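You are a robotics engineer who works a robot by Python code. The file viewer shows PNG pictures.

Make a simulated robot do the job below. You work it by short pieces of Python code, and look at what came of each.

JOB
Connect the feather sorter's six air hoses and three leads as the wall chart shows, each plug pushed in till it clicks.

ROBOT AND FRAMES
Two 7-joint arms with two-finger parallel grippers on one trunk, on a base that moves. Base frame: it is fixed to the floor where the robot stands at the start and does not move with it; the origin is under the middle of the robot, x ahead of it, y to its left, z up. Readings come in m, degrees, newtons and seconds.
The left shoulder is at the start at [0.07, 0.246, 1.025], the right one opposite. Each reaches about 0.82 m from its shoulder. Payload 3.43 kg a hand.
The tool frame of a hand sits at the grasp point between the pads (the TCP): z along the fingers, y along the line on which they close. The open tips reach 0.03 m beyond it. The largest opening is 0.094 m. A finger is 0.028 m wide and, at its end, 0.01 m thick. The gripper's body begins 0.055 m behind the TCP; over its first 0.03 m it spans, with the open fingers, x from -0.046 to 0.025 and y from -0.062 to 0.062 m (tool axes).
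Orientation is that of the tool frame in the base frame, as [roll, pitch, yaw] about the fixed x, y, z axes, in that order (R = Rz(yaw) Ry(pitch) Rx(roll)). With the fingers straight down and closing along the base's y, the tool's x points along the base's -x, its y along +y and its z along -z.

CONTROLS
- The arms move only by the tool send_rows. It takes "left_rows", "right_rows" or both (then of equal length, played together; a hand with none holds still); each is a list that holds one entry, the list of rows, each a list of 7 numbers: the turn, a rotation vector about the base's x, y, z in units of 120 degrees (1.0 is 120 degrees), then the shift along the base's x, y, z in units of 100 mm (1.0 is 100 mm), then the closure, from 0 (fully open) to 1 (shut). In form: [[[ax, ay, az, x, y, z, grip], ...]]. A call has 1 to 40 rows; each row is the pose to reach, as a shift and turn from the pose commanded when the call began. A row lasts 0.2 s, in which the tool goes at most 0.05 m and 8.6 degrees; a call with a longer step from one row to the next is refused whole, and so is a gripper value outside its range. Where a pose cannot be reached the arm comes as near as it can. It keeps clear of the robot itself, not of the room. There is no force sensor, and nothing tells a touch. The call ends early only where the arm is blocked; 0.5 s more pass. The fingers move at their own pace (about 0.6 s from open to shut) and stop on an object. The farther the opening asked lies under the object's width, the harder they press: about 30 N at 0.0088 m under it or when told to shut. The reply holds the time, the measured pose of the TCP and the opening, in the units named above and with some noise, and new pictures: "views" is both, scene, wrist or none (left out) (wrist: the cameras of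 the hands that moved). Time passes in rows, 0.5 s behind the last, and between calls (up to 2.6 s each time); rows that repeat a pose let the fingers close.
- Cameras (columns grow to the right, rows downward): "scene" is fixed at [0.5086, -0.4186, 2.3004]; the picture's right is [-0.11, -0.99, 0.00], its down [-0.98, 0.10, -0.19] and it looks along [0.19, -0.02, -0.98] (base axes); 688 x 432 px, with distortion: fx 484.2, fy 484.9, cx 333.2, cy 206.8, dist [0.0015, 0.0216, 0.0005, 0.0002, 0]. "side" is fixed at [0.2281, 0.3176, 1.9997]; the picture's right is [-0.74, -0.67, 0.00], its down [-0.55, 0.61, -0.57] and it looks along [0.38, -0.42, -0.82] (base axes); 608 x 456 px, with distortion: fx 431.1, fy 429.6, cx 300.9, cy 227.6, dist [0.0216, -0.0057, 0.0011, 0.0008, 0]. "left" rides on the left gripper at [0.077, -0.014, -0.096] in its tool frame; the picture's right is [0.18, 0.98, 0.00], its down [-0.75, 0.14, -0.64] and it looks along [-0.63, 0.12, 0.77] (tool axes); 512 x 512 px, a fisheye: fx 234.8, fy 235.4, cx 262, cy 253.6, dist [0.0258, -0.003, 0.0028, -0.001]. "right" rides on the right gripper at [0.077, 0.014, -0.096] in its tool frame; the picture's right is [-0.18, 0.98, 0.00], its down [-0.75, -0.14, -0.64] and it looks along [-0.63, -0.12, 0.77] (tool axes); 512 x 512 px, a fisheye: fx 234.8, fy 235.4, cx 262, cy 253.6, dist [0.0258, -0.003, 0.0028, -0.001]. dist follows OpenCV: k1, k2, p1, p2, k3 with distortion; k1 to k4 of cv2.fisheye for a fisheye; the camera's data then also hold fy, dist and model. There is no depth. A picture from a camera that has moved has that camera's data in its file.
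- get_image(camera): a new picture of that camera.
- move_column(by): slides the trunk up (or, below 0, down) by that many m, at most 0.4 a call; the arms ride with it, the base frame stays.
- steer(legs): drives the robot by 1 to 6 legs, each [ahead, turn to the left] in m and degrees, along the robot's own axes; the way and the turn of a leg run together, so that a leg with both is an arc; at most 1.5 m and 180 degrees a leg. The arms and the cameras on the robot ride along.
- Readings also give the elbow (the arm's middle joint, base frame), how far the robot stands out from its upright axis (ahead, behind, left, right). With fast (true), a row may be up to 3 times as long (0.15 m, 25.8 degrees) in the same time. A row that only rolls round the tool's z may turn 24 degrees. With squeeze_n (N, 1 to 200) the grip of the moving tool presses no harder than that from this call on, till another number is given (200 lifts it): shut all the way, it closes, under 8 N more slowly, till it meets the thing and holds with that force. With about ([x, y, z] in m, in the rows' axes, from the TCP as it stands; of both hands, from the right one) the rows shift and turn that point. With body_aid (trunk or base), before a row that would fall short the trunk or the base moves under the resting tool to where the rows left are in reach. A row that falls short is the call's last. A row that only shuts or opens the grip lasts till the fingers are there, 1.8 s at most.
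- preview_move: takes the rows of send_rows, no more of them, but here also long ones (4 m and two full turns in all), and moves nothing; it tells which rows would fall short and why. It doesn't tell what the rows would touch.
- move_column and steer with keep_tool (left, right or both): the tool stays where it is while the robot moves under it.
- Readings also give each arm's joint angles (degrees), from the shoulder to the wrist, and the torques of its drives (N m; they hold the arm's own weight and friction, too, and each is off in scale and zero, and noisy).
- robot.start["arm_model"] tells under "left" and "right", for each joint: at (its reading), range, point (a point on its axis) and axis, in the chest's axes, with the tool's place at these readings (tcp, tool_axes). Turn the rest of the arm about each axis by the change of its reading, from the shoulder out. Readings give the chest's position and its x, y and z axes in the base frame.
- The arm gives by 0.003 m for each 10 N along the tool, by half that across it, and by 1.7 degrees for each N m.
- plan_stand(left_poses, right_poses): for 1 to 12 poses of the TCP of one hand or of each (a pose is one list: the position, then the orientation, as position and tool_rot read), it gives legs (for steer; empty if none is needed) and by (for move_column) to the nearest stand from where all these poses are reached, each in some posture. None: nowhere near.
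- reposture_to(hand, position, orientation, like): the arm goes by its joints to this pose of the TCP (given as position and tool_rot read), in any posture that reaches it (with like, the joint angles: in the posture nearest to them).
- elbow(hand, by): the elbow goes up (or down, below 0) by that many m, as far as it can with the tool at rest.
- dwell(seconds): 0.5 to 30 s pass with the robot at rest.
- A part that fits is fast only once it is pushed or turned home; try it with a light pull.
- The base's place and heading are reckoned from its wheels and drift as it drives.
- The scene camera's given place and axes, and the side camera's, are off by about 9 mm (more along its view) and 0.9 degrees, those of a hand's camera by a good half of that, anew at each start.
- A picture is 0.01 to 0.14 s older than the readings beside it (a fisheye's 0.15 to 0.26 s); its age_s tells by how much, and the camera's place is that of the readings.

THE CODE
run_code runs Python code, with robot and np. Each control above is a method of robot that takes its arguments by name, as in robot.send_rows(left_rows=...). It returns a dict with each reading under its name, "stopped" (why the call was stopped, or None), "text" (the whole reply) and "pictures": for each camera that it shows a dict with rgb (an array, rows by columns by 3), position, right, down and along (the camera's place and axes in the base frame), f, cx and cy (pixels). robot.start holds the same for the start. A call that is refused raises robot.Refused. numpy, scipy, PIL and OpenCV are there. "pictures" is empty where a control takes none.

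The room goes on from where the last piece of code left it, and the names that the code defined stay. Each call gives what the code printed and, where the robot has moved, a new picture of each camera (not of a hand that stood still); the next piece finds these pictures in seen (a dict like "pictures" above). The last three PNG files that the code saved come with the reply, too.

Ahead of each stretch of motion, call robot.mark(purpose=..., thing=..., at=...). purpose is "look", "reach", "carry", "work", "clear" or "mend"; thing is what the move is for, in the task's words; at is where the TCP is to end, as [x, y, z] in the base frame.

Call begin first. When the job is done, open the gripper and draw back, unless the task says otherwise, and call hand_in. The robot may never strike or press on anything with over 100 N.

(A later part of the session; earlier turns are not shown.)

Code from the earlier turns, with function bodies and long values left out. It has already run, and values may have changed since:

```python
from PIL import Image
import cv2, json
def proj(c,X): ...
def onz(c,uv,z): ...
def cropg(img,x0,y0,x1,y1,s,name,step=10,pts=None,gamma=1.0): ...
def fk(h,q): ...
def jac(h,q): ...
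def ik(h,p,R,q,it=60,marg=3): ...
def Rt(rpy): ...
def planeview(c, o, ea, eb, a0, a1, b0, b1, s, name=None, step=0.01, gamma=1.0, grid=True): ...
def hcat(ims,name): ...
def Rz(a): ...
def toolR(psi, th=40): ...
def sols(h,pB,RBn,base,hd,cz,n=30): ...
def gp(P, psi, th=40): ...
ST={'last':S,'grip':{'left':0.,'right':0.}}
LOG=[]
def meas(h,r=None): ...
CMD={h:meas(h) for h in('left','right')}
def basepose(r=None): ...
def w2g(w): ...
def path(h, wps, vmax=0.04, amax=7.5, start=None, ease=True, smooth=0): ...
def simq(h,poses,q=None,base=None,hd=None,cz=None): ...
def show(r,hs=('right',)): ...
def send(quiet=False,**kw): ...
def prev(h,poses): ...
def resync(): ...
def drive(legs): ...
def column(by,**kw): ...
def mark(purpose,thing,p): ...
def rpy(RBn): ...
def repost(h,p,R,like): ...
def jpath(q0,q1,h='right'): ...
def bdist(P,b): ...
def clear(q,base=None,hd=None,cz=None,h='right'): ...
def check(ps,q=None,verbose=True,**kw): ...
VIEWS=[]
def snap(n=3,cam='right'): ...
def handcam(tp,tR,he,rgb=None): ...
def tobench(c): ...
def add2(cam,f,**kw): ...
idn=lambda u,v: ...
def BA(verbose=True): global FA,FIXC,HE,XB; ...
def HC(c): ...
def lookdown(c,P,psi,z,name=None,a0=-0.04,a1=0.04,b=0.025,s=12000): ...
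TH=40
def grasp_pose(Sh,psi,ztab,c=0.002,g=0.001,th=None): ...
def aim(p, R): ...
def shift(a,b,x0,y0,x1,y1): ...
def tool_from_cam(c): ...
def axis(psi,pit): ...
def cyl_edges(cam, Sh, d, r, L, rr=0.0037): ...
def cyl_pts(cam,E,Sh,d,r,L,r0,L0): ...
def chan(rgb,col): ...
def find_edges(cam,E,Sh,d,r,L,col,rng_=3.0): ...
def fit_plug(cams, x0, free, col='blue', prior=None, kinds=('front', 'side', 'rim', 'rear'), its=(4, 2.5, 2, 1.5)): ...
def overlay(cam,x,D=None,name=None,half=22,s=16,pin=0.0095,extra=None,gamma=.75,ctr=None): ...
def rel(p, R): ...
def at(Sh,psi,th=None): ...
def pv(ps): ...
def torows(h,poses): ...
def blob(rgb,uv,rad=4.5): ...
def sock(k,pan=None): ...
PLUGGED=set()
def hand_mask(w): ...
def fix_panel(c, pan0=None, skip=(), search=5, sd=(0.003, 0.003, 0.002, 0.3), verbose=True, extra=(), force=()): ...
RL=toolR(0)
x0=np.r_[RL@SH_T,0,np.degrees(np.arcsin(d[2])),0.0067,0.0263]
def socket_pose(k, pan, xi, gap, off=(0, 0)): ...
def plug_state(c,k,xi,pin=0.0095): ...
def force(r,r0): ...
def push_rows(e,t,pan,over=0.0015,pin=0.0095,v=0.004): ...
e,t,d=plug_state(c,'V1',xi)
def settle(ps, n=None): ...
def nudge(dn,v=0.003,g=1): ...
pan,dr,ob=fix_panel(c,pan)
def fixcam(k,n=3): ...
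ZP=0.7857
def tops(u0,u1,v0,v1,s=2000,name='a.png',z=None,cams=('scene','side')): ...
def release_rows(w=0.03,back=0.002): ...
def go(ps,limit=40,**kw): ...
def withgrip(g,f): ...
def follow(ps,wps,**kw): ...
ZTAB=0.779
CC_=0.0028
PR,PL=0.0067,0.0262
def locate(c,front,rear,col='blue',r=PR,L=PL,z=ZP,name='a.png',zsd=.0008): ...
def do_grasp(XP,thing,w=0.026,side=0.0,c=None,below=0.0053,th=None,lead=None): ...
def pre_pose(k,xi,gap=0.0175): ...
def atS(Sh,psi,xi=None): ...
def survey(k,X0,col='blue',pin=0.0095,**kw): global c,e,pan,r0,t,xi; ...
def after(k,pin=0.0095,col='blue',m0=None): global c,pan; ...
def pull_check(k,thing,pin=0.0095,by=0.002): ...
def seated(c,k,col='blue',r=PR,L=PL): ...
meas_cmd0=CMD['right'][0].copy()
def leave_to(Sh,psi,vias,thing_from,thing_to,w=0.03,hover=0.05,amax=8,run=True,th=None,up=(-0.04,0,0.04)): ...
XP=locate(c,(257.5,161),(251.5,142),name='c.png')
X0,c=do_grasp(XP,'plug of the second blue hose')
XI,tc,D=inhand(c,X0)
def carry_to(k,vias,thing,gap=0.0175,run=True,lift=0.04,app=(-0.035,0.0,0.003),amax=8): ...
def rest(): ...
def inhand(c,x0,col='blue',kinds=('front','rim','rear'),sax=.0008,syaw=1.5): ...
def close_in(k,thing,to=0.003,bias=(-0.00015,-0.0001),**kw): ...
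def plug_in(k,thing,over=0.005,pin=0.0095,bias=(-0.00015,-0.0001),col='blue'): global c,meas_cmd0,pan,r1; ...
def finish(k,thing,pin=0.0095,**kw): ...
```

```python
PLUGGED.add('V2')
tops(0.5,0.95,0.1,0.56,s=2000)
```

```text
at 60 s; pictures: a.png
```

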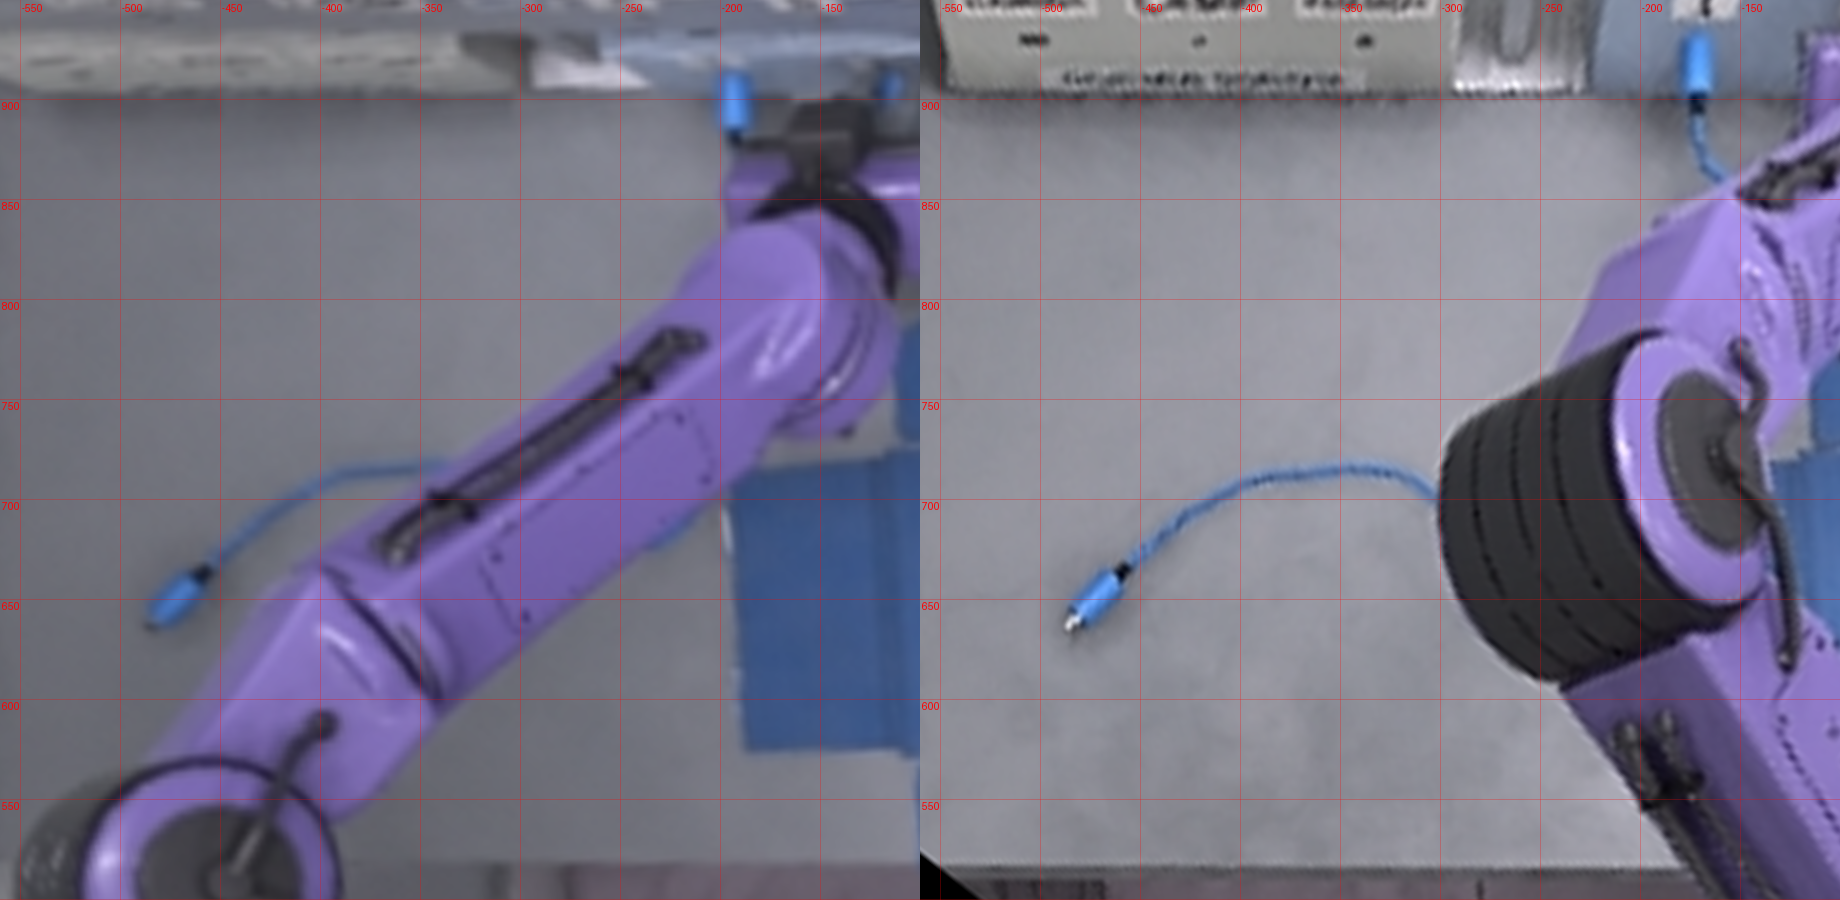

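```python
def leave_to(Sh,psi,vias,thing_from,thing_to,w=0.03,hover=0.05,amax=8,run=True,th=None,up=(-0.04,0,0.04)):
    G=w2g(w); pg,Rg=grasp_pose(Sh,psi,ZTAB,c=CC_,th=th)
    ps=release_rows(); p1,R1=ps[-1][:2]
    wps=[(p1+up,R1,G,0.022)]+[(np.array(P,float),toolR(a,TH),G) for P,a in vias]+[(pg+[0,0,hover],Rg,G)]
    ps=follow(ps,wps,smooth=1.2,amax=amax); rs=check(ps)
    if prev('right',ps[:40]) and run:
        mark('clear',thing_from,p1+up); go(ps[:3],quiet=True)
        mark('reach',thing_to,pg); go(ps[3:],quiet=True); rest(); show(ST['last']); cc=snap()
        cropg(cc['rgb'],60,0,460,280,3,'b.png',20); return cc
def auto_locate(c,Sh,psi,col='blue',r=PR,L=PL,z=ZP,**kw):
    # find the thick blob of the plug's colour near the expected place
    hc=HC(c); ch,_=chan(c['rgb'],col); q=proj(hc,np.r_[Sh[:2],z]-axis(psi,0)*L/2)[0]
    m=(ch>(55 if col!='black' else -70)).astype(np.uint8)*(1-hand_mask(c['w'])); m=cv2.morphologyEx(m,cv2.MORPH_OPEN,cv2.getStructuringElement(cv2.MORPH_ELLIPSE,(11,11)))
    n,lab,st,ce=cv2.connectedComponentsWithStats(m); j=1+np.argmin(np.linalg.norm(ce[1:]-q,axis=1)); ctr=onz(hc,ce[j],z)[0]
    d=axis(psi,0)*L/2; f_,r_=proj(hc,[ctr+d,ctr-d]); return locate(c,f_,r_,col,r,L,z,**kw)
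c=leave_to([0.642,0.480],136,[([0.75,0.27,0.92],55)],'hose plug in VALVE 2','second plug of the second blue hose')
XP=auto_locate(c,[0.642,0.480],136)
```

```text
sim ok True end q [ 132.   21.  -55.   89.   98.  -95. -108.] el [0.48 0.29 1.19] clear 0.03 ('hand', 'sorter')
preview 24 every row is in reach
t 66.6 stopped None base [0.1081 0.0211] 89.39 cz 1.0239 out [0.484, 0.272, 0.315, 0.698]
right p [0.6673 0.4575 0.8616] err [ 1.7  0.3 -0.4] [-0.08 -0.2  -0.37] w 0.03 q [132.7, 20.9, -54.8, 88.0, 97.2, -94.8, -107.7] el [0.49 0.29 1.19] tq [12.8, -7.01, -3.36, -6.0, 0.47, -0.05, 0.02]
plug [  0.6418   0.4834   0.7845 135.2908   0.3047   0.0067   0.0262] rms 0.16 | free size [135.5269   1.9616   0.0067   0.0252]
at 67 s; pictures: scene, right, side, b.png, a.png
```

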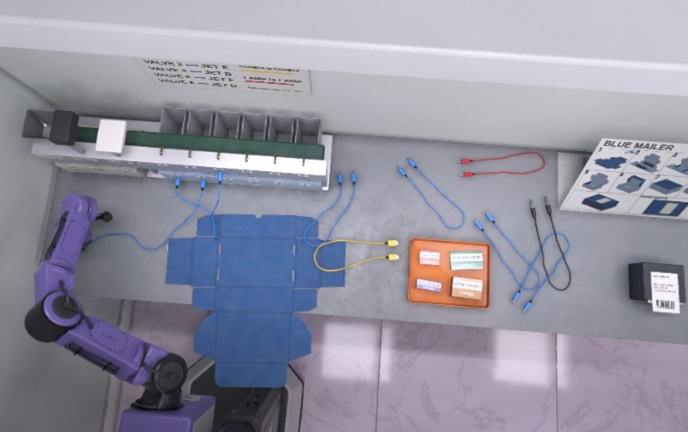

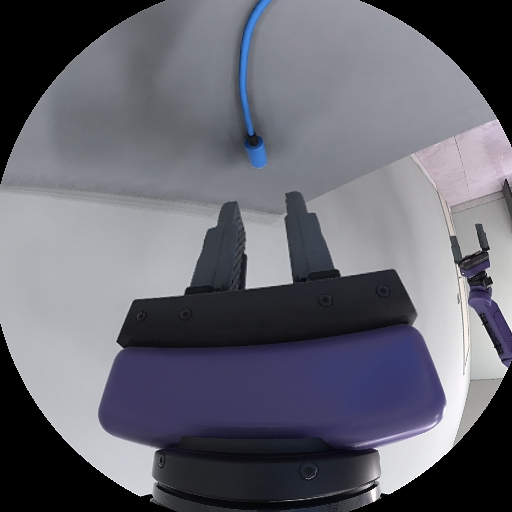

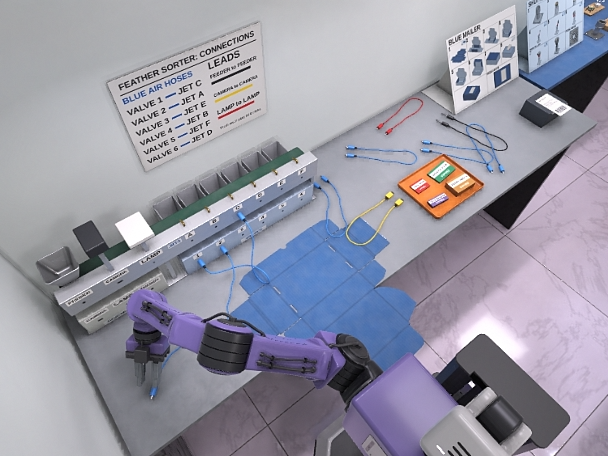

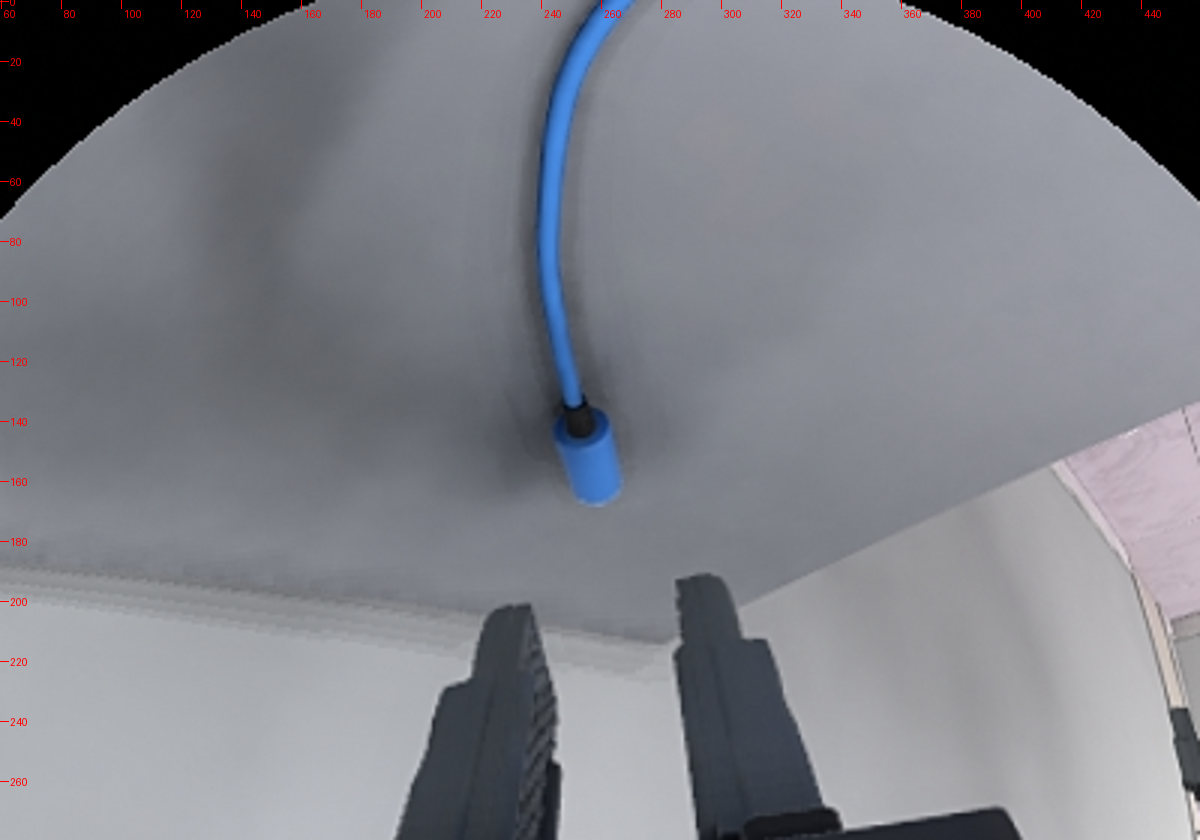

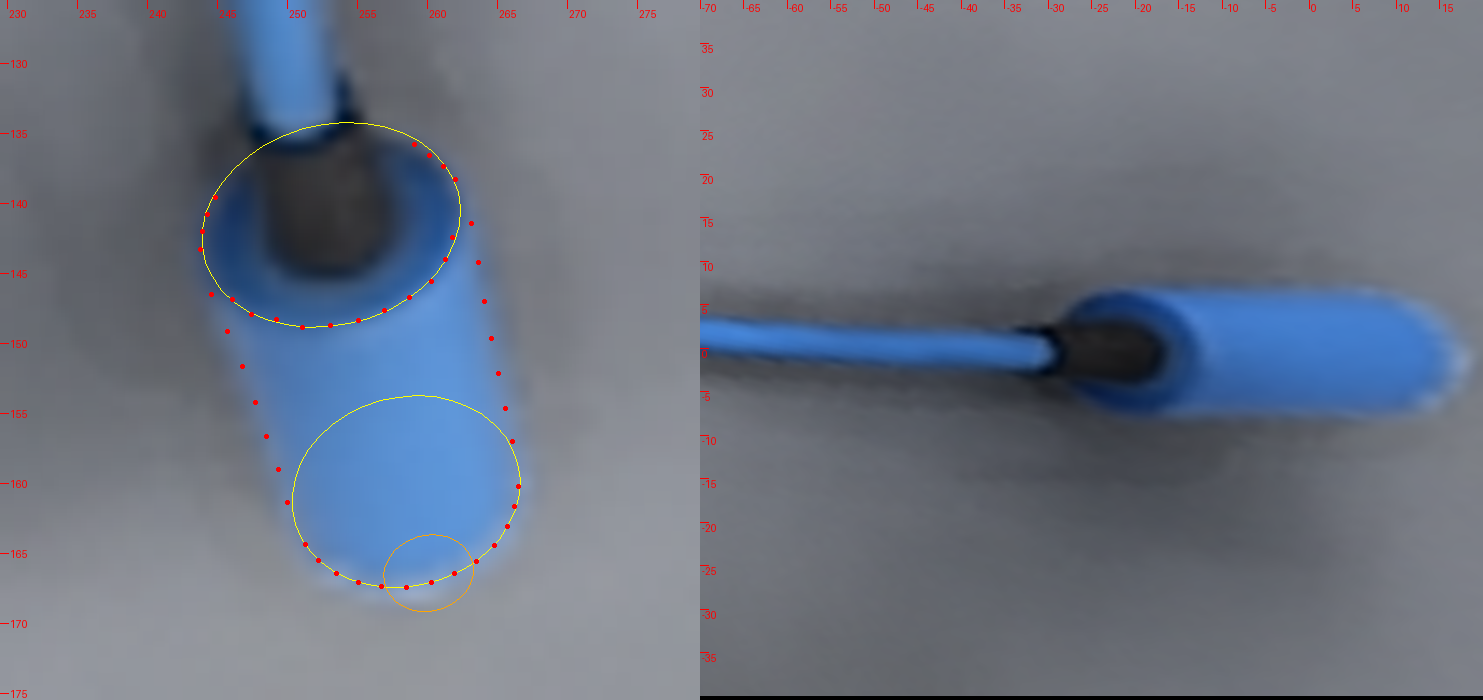

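```python
def carry_to(k,vias,thing,gap=0.0155,run=True,lift=0.04,app=(-0.035,0.0,0.003),amax=8):
    pt,Rt_=pre_pose(k,XI,gap)
    wps=([(CMD['right'][0]+[0,0,lift],None,1,0.025)] if lift else [])+[(*atS(P,a),1) for P,a in vias]+[(pt+app,Rt_,1),(pt,Rt_,1,0.016)]
    ps=path('right',wps,smooth=1.2,amax=amax); rs=check(ps); print('q6',[round(x_[0][5]) for x_ in rs[::2]])
    if prev('right',ps[:40]) and run:
        mark('carry',thing,pt); r=go(ps,quiet=True)
        if r['stopped']: return False
        rest(); show(ST['last']); return True
def held(lo=0.0115,hi=0.0135): return lo<ST['last']['right_grip_width']<hi
X0,c=do_grasp(XP,'second plug of the second blue hose')
XI,tc,D=inhand(c,X0)
if held() and carry_to('A',[([0.71,0.40,0.92],90),([0.80,0.24,0.955],20)],'blue air hose plug to JET A'): survey('A',X0)
```

```text
sim ok True end q [ 127.   24.  -51.   87.  100.  -91. -113.] el [0.5  0.3  1.16] clear 0.036 ('hand', 'bench')
t 68.5 stopped None base [0.1081 0.0211] 89.39 cz 1.0246 out [0.481, 0.272, 0.315, 0.695]
right p [0.6651 0.4612 0.8112] err [ 1.6  1.1 -0.4] [ 0.05 -0.05 -0.07] w 0.0122 q [126.7, 24.1, -50.6, 86.5, 99.1, -90.7, -113.0] el [0.5  0.3  1.16] tq [11.62, -6.01, -2.82, -4.02, 0.03, -0.25, -0.04]
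expected in hand [ 32.1   0.5 -26.8]
in hand [ 31.01  -0.27 -25.28] yaw -0.29 pitch -0.59 rms 0.15
sim ok True end q [129.   9. -92. 113.  96. -44. -34.] el [0.43 0.31 1.2 ] clear 0.049 ('hand', 'bench')
q6 [-91, -91, -86, -82, -76, -69, -63, -56, -50, -45, -44]
preview 22 every row is in reach
t 74.6 stopped None base [0.1081 0.0211] 89.39 cz 1.0251 out [0.417, 0.272, 0.315, 0.776]
right p [0.855 0.18  0.968] err [-0.4  1.5 -1.3] [-0.15 -0.11  0.04] w 0.0123 q [128.8, 9.0, -91.3, 112.4, 95.5, -44.2, -33.1] el [0.43 0.3  1.2 ] tq [8.4, -5.79, -7.21, -5.22, 0.31, 0.54, -0.01]
pan [ 0.9022  0.1792  0.8278 -0.374 ] dr [ 0.08 -0.05] {'B': (-0.0, 0.0), 'V3': (0.0, 0.0), 'V4': (0.1, -0.1), 'D': (-0.0, 0.0), 'V5': (0.1, -0.0), 'E': (-0.0, -0.0), 'V6': (-0.1, 0.1), 'lFEEDER': (0.0, -0.1), 'lLAMP': (-0.0, 0.0), 'uLAMP': (-0.1, 0.0), 'uCAMERA': (0.0, -0.0)}
in hand [ 32.17  -0.01 -25.72] yaw 0.13 pitch 0.21 rms 0.24
A shoulder [-14.67   0.69  -0.09] tip [-5.17  0.78  0.07] yaw/pitch [0.56 0.97]
at 75 s; pictures: scene, right, side, a.png
```

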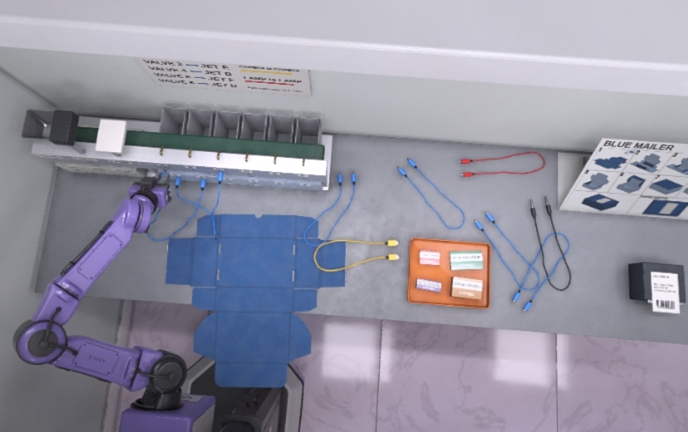

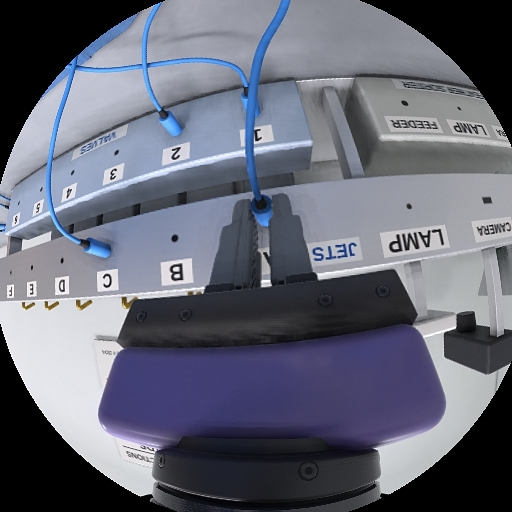

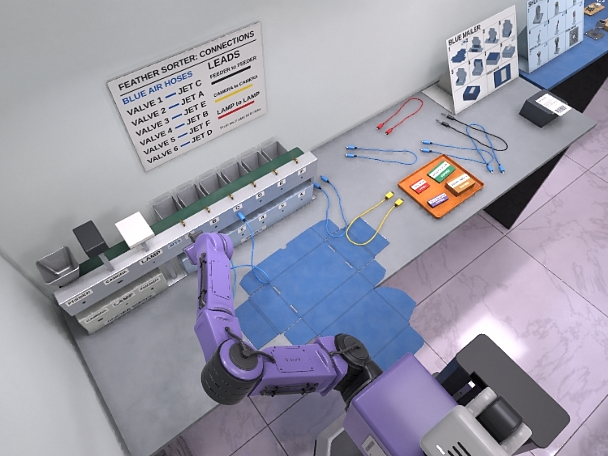

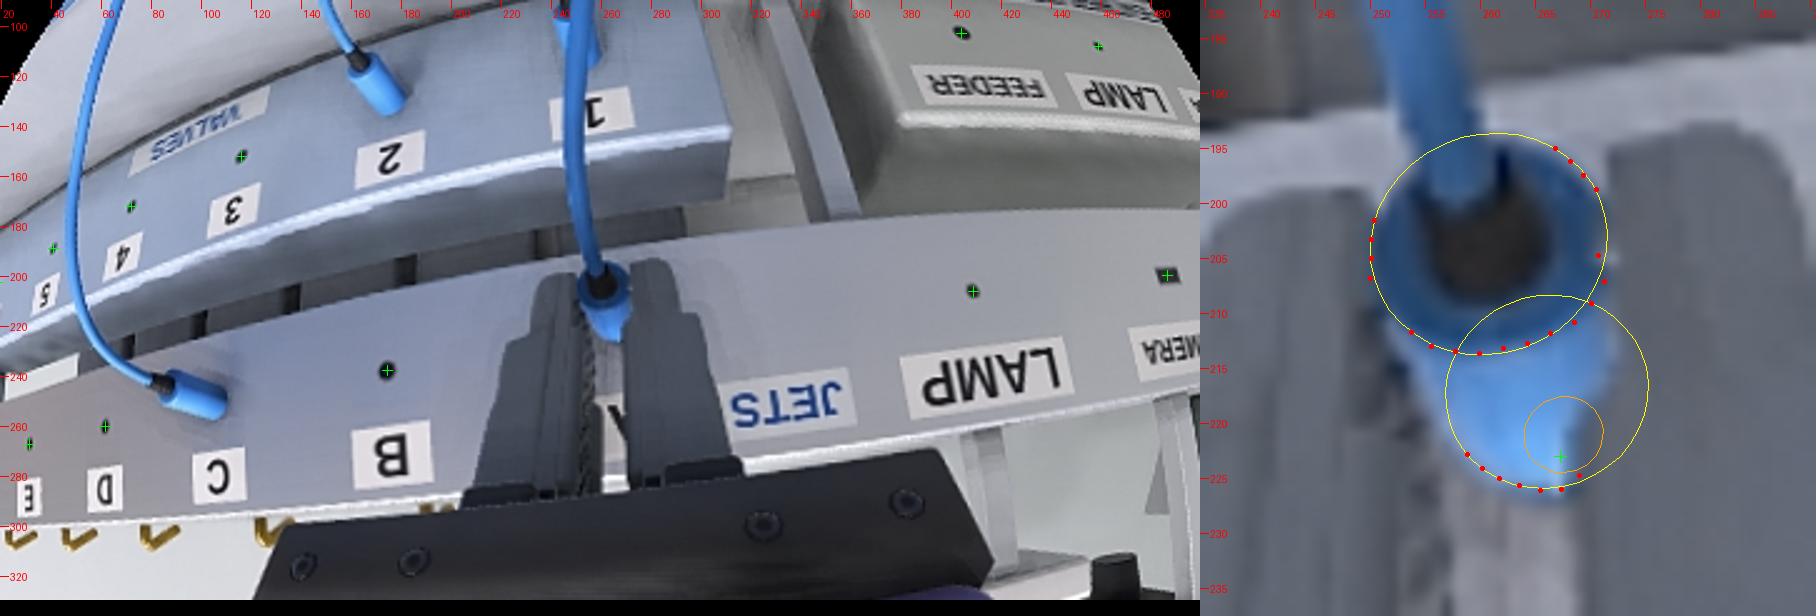

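```python
hcat([seated(c,'V2'),seated(c,'C')],'b.png')
finish('A','the hose plug in JET A',bias=(0.0001,0))
tops(0.5,1.12,-1.1,-0.15,s=1900,name='a.png',cams=('scene',)); tops(0.5,1.12,-1.1,-0.15,s=1900,name='c.png',cams=('side',))
```

```text
V2 seat [-0.54 -1.02  0.04] 0.31
C seat [-1.89  0.11 -0.76] 0.45
t 76.1 stopped None base [0.1081 0.0211] 89.39 cz 1.0227 out [0.417, 0.272, 0.316, 0.792]
right p [0.8714 0.1783 0.9701] err [-3.7  0.5  0.9] [0.08 0.49 0.33] w 0.0123 q [128.4, 12.4, -91.7, 108.2, 94.6, -45.8, -31.0] el [0.45 0.3  1.2 ] tq [8.45, -5.44, -8.96, -8.13, 0.86, 2.06, 0.06]
  F [ 9.8 -0.8  2.2] cmd-read along 3.3
A shoulder [ 0.89 -0.11 -0.13] tip [10.39  0.01 -0.08] yaw/pitch [0.71 0.31]
t 77.4 stopped None base [0.1081 0.0211] 89.39 cz 1.0242 out [0.417, 0.272, 0.314, 0.791]
right p [0.8711 0.1785 0.9697] err [1.2 0.8 0.5] [-0.15 -0.31  0.04] w 0.0122 q [128.3, 11.7, -91.5, 109.0, 95.3, -44.8, -31.9] el [0.45 0.3  1.2 ] tq [8.4, -6.12, -6.8, -4.01, 0.18, 0.38, -0.08]
  F [-4.7 -0.1  0.3] cmd-read along -1.7
A shoulder [ 0.78 -0.04 -0.12] tip [10.28  0.05  0.02] yaw/pitch [0.55 0.88]
HELD
at 77 s; pictures: scene, right, side, b.png, a.png, c.png
```

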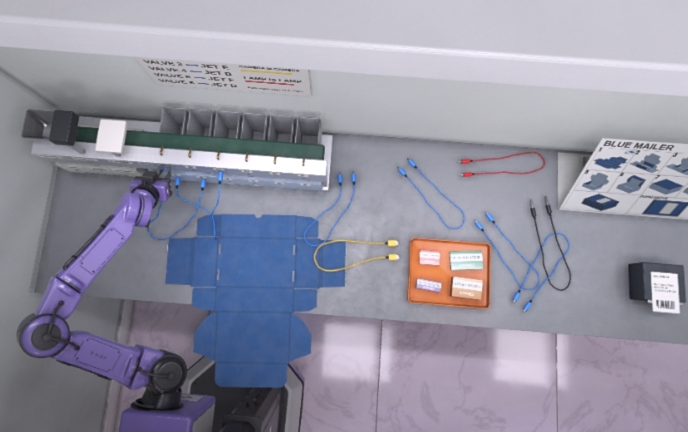

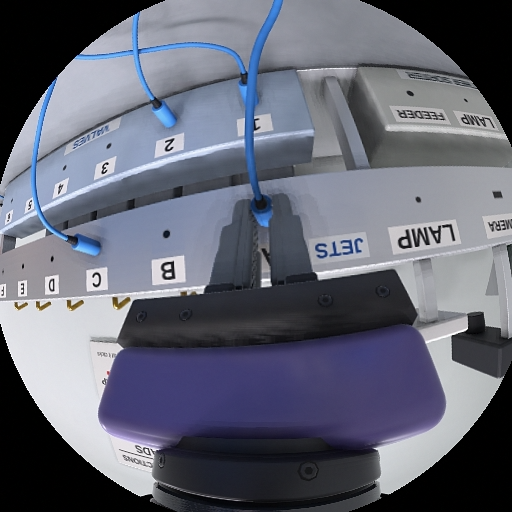

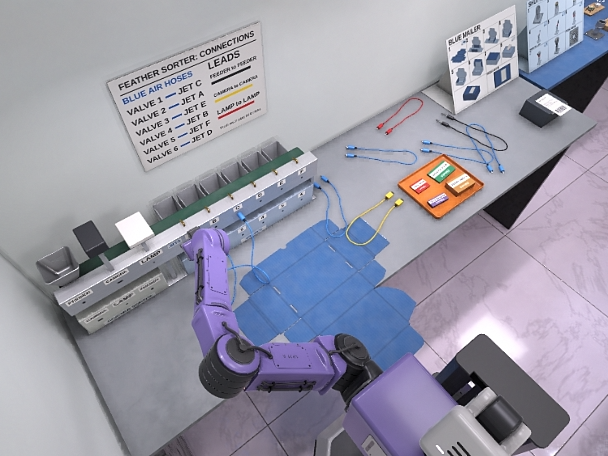

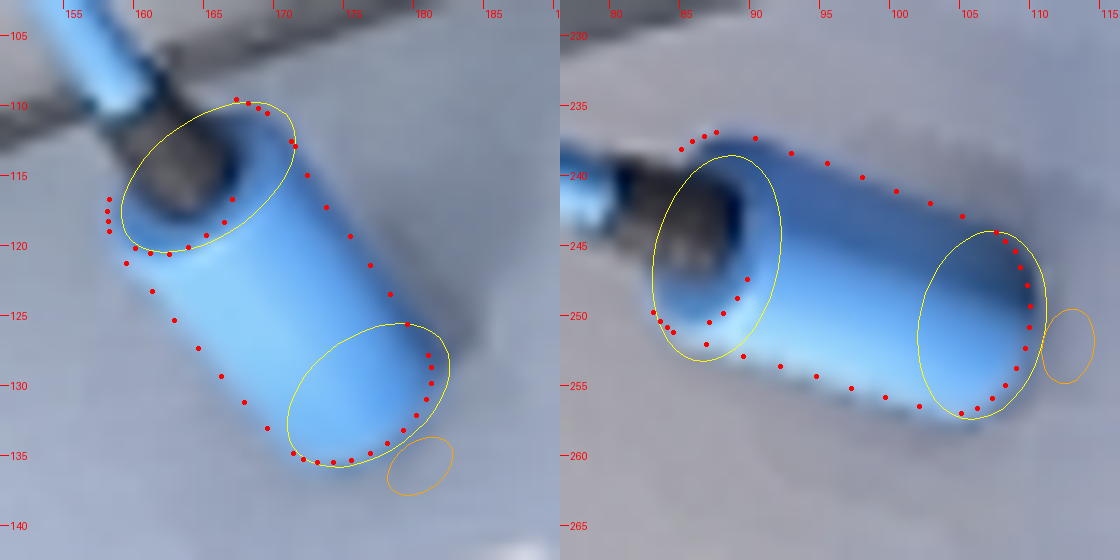

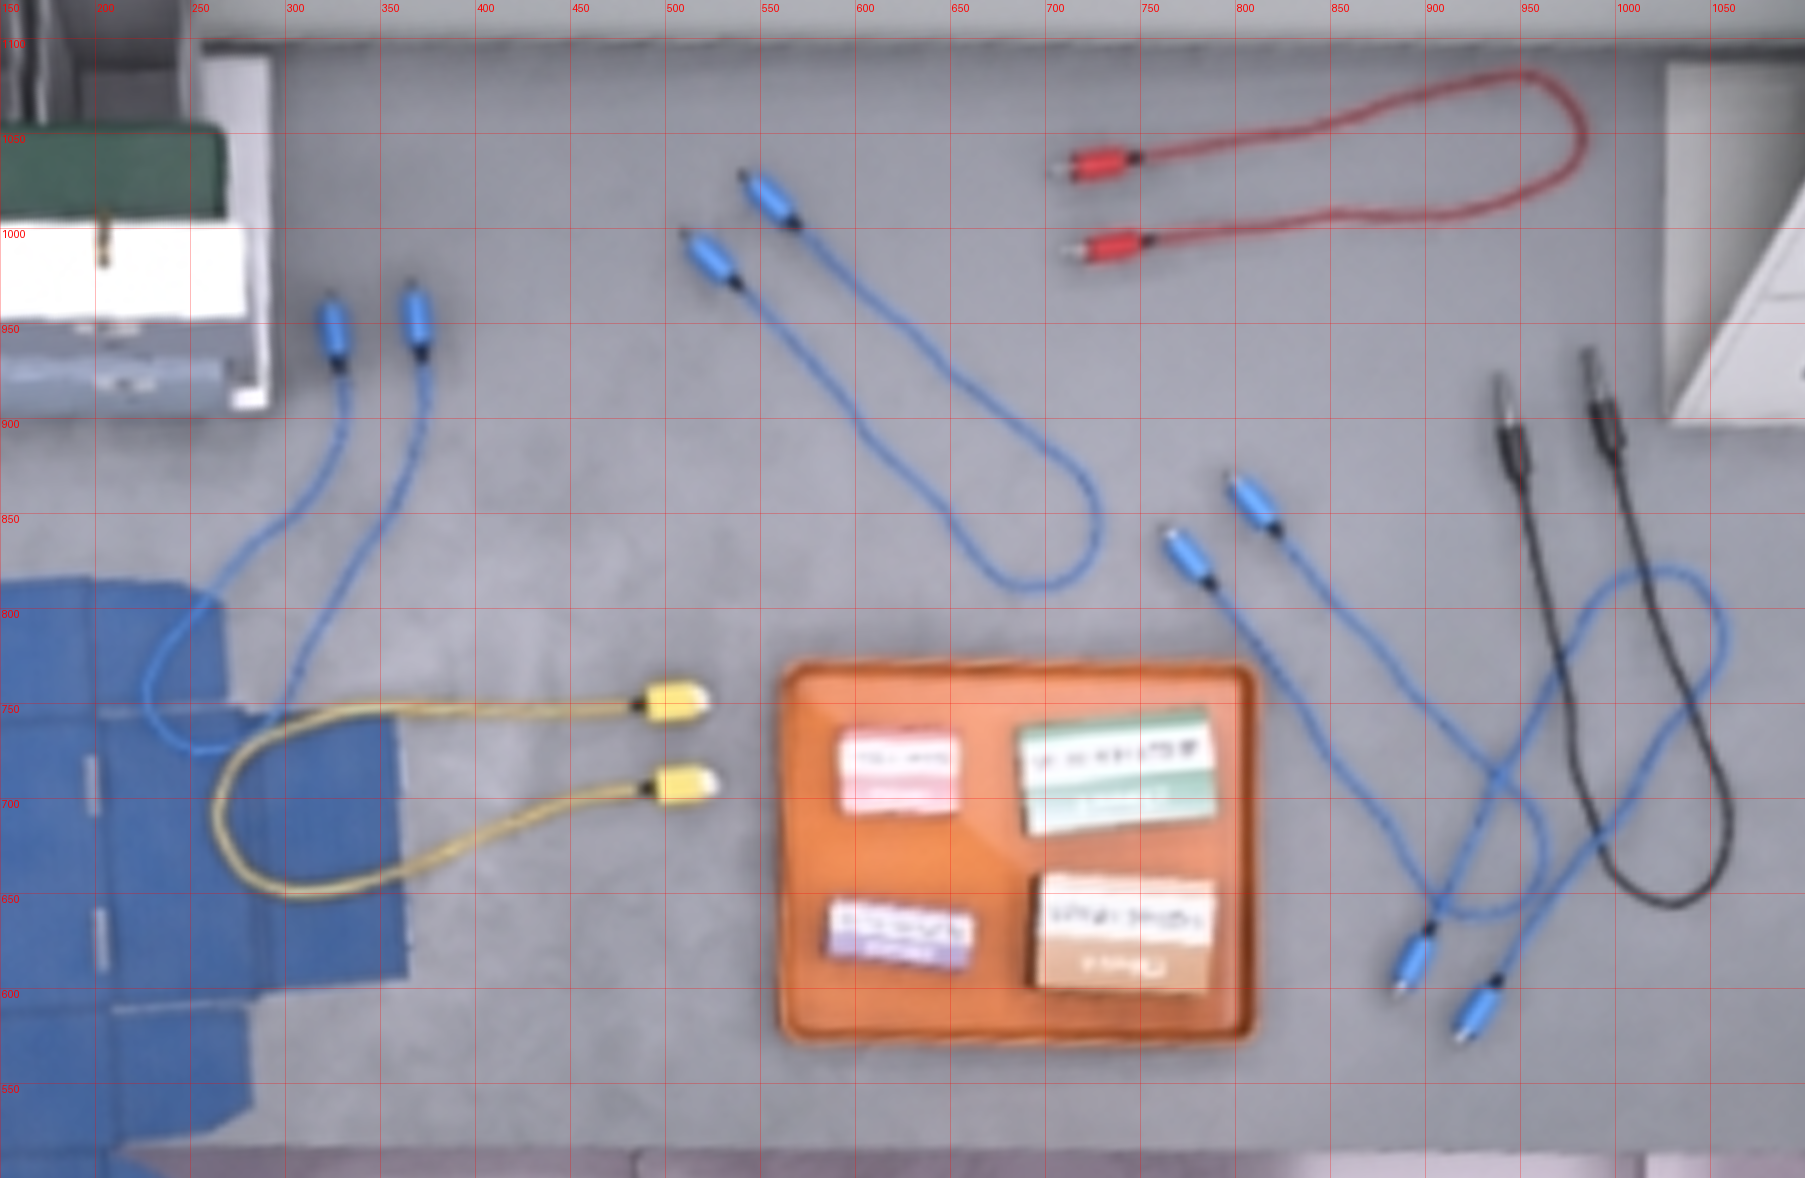

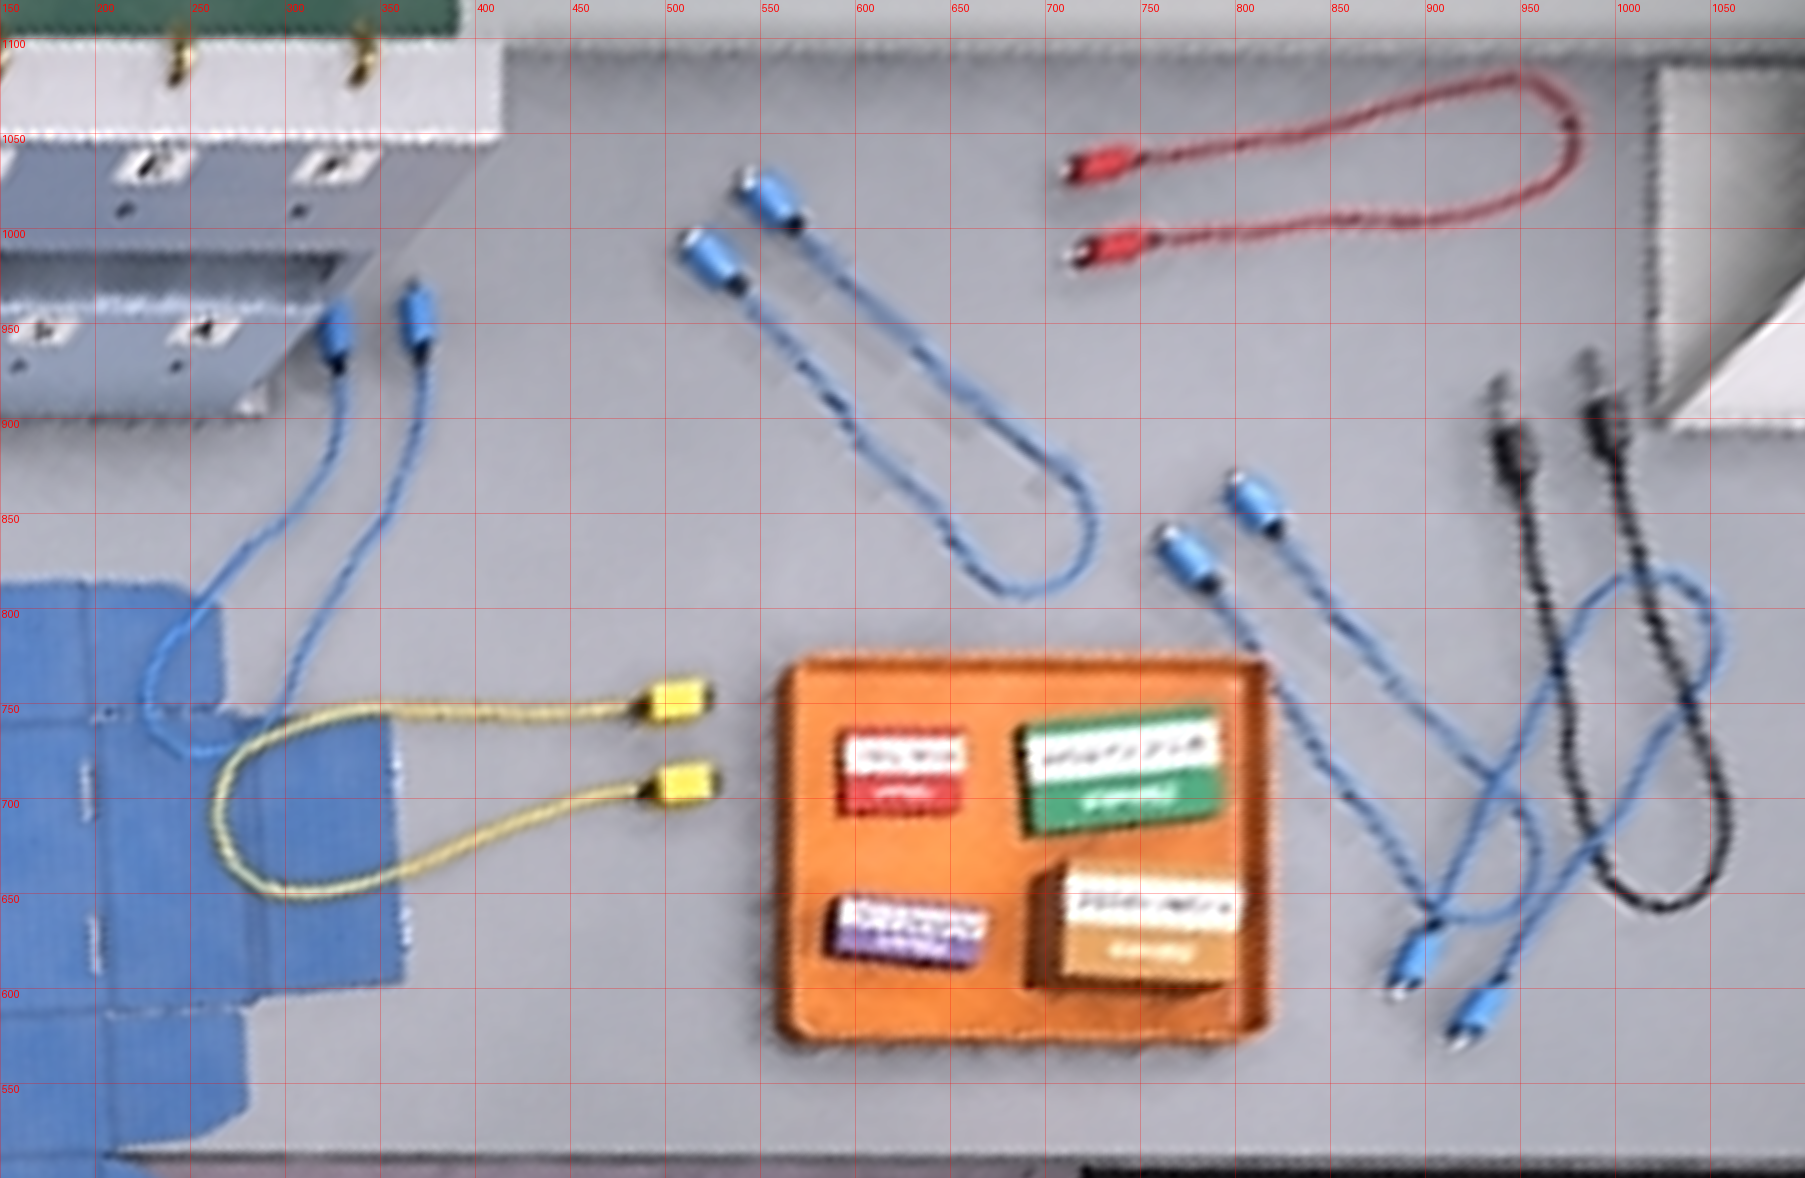

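```python
PLUGGED.add('A')
def seatfit(views,k,col='blue',r=PR,L=PL,ret=False):
    # plug pose in the panel's own frame, from several hand pictures
    cams=[]
    for c in views:
        Rp=Rz(c['pan'][3]); cams.append(handcam((c['tp']-sock(k,c['pan']))@Rp,Rp.T@c['tRc'],HE,c['rgb']))
    x,rms,D=fit_plug(cams,[0,0,0,0,0,r,L],[0,1,2,3,4],col,kinds=('front','side','rear'),prior=lambda y:list((y[:3]+0.006*axis(y[3],y[4]))[1:]/.0003)+[y[3]/4,y[4]/4],its=(3,2,1.5))
    print(k,'seat mm',(x[:3]*1e3).round(2),'yaw/pitch',x[3:5].round(1),'rms',round(rms,2)); 
    return [overlay(cm,x,d_,half=20,s=12) for cm,d_ in zip(cams,D)]
vs=[v for v in VIEWS if 'pan' in v]; print([(i,v['tp'].round(3).tolist()) for i,v in enumerate(vs)])
ims=seatfit([vs[-3]],'C')+seatfit([vs[-1]],'C')+seatfit([vs[-3]],'V2')+seatfit([vs[-1]],'V2'); hcat(ims,'a.png')
ims=seatfit([vs[6]],'V1')+seatfit([vs[9]],'V1')+seatfit([vs[11]],'V1')+seatfit([vs[14]],'V1'); hcat(ims,'b.png')
```

```text
[(0, [0.768, 0.229, 0.942]), (1, [0.854, 0.179, 0.855]), (2, [0.87, 0.179, 0.855]), (3, [0.871, 0.178, 0.856]), (4, [0.871, 0.178, 0.856]), (5, [0.871, 0.178, 0.856]), (6, [0.852, 0.017, 0.972]), (7, [0.87, 0.018, 0.97]), (8, [0.87, 0.018, 0.97]), (9, [0.87, 0.018, 0.97]), (10, [0.853, 0.098, 0.856]), (11, [0.853, 0.097, 0.856]), (12, [0.858, 0.101, 0.856]), (13, [0.872, 0.099, 0.858]), (14, [0.872, 0.1, 0.857]), (15, [0.855, 0.18, 0.968]), (16, [0.871, 0.178, 0.97]), (17, [0.871, 0.179, 0.97])]
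C seat mm [-2.72  0.51  0.25] yaw/pitch [-4.9  2. ] rms 0.14
C seat mm [-2.91  0.7   0.31] yaw/pitch [-6.3  1.5] rms 0.15
V2 seat mm [-1.29 -0.75  0.34] yaw/pitch [-1.  -2.5] rms 0.22
V2 seat mm [-1.46 -0.66  0.44] yaw/pitch [-1.8 -3.9] rms 0.19
V1 seat mm [-0.65  0.    0.47] yaw/pitch [ 3.3 -2.3] rms 0.13
V1 seat mm [-0.85 -0.17  0.56] yaw/pitch [ 4.9 -4.1] rms 0.12
V1 seat mm [-0.81 -0.2   0.42] yaw/pitch [ 1.5 -0.2] rms 0.2
V1 seat mm [-0.14 -0.31  0.18] yaw/pitch [ 1.7 -0.3] rms 0.14
at 77 s; pictures: a.png, b.png
```

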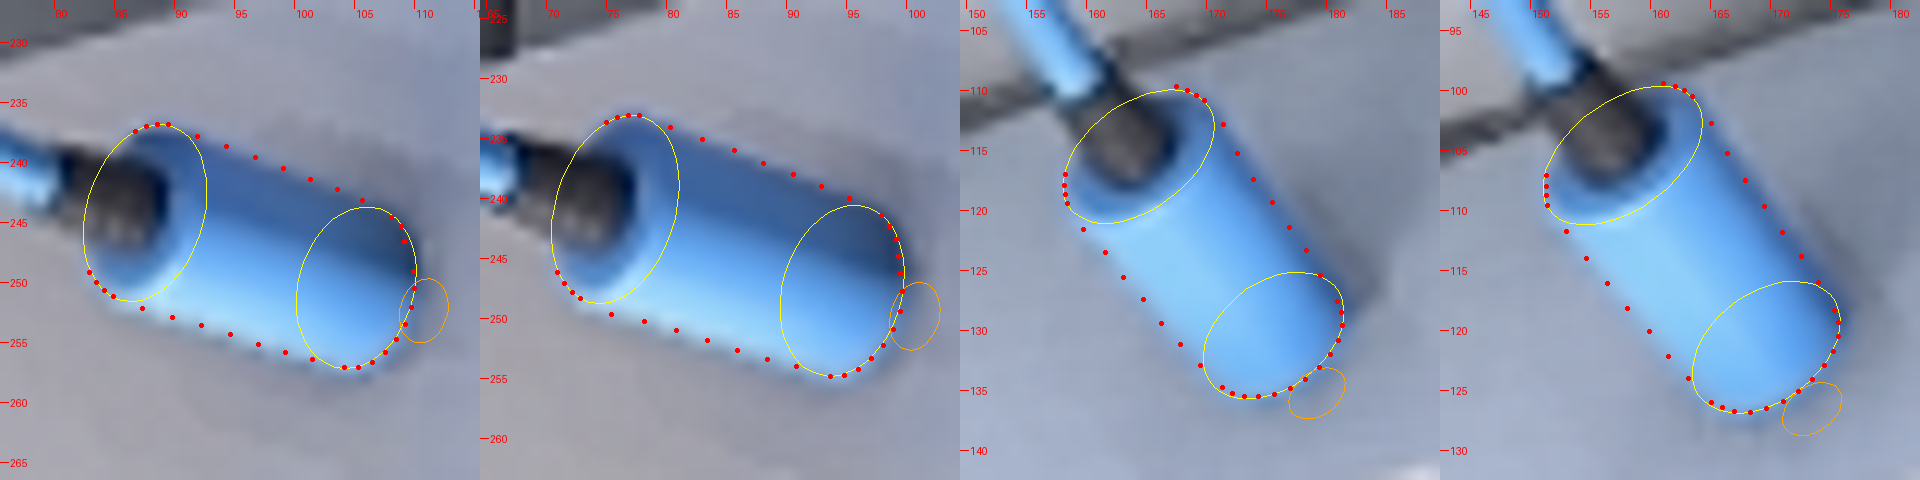

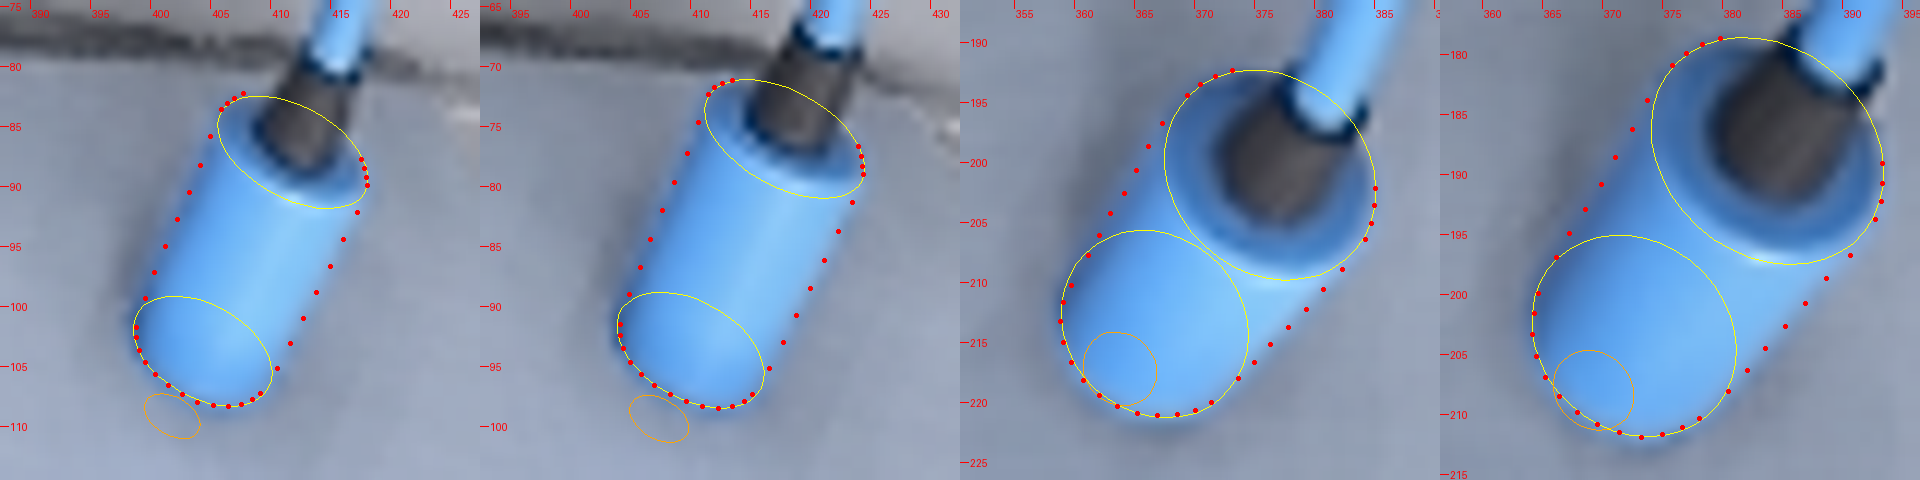

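```python
rows=[]
for a,b,k in((1,4,'V1'),(6,9,'C'),(12,14,'V2'),(15,17,'A')):
    ims=[]
    for v in(vs[a],vs[b]):
        x,tc,D=inhand(v,np.r_[0.0315,X0[1:]],sax=.004); plug_state(v,k,x); print('   tcp to panel',(((v['tp']-sock(k,v['pan']))@Rz(v['pan'][3]))*1e3).round(2),'finger corner',(((v['tp']+v['tRc']@[-.014,0,.03]-sock(k,v['pan']))@Rz(v['pan'][3]))*1e3).round(2),v['w'])
        ims.append(cropg(v['rgb'],244,188,278,230,13,None,5,gamma=.7))
    rows.append(ims)
o=Image.new('RGB',(442*4,546*2))
for i,r_ in enumerate(rows):
    for j,im in enumerate(r_): o.paste(im,(442*i,546*j))
o.save('a.png')
```

```text
in hand [ 32.36   0.07 -27.34] yaw 0.45 pitch -0.44 rms 0.13
V1 shoulder [-17.39   0.53   0.01] tip [-7.89  0.63  0.01] yaw/pitch [0.64 0.02]
   tcp to panel [-49.96   0.52  27.08] finger corner [-19.84   0.53  13.34] 0.0125
in hand [ 32.25  -0.3  -27.25] yaw -0.43 pitch -0.07 rms 0.18
V1 shoulder [ 1.13 -0.4  -0.21] tip [10.63 -0.43 -0.15] yaw/pitch [-0.21  0.34]
   tcp to panel [-31.31  -0.09  26.8 ] finger corner [-1.21 -0.04 13.04] 0.0124
in hand [ 30.42   0.01 -25.77] yaw 0.34 pitch 0.84 rms 0.17
C shoulder [-18.55  -0.83   1.27] tip [-9.05 -0.76  1.37] yaw/pitch [0.42 0.62]
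   tcp to panel [-48.88  -0.88  27.16] finger corner [-18.92  -0.83  13.06] 0.0121
in hand [ 31.46  -0.04 -25.62] yaw -0.13 pitch 3.34 rms 0.12
C shoulder [ 0.09 -0.19 -0.48] tip [ 9.58 -0.19  0.04] yaw/pitch [-0.    3.12]
   tcp to panel [-31.27  -0.2   25.27] finger corner [-1.31 -0.14 11.17] 0.0122
in hand [ 30.9   -0.82 -25.79] yaw -1.54 pitch 0.7 rms 0.25
V2 shoulder [-13.38   1.13   0.77] tip [-3.88  1.    0.72] yaw/pitch [-0.76 -0.31]
   tcp to panel [-43.83   1.62  27.1 ] finger corner [-14.07   1.98  12.59] 0.0123
in hand [ 31.55  -0.5  -26.32] yaw -1.05 pitch -0.24 rms 0.26
V2 shoulder [ 0.76 -0.64 -0.34] tip [10.26 -0.69 -0.59] yaw/pitch [-0.27 -1.52]
   tcp to panel [-30.19  -0.46  26.68] finger corner [-0.51 -0.11 12.03] 0.012
in hand [ 32.25  -0.02 -25.75] yaw 0.12 pitch 0.22 rms 0.24
A shoulder [-14.58   0.68  -0.12] tip [-5.09  0.77  0.04] yaw/pitch [0.56 0.98]
   tcp to panel [-47.17   0.48  25.2 ] finger corner [-16.98   0.7   11.62] 0.0123
in hand [ 32.44  -0.1  -25.71] yaw -0.05 pitch 0.59 rms 0.26
A shoulder [ 1.05 -0.13 -0.11] tip [10.55 -0.07  0.1 ] yaw/pitch [0.37 1.26]
   tcp to panel [-31.68  -0.25  25.22] finger corner [-1.52 -0.04 11.59] 0.0122
at 77 s; pictures: a.png
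```

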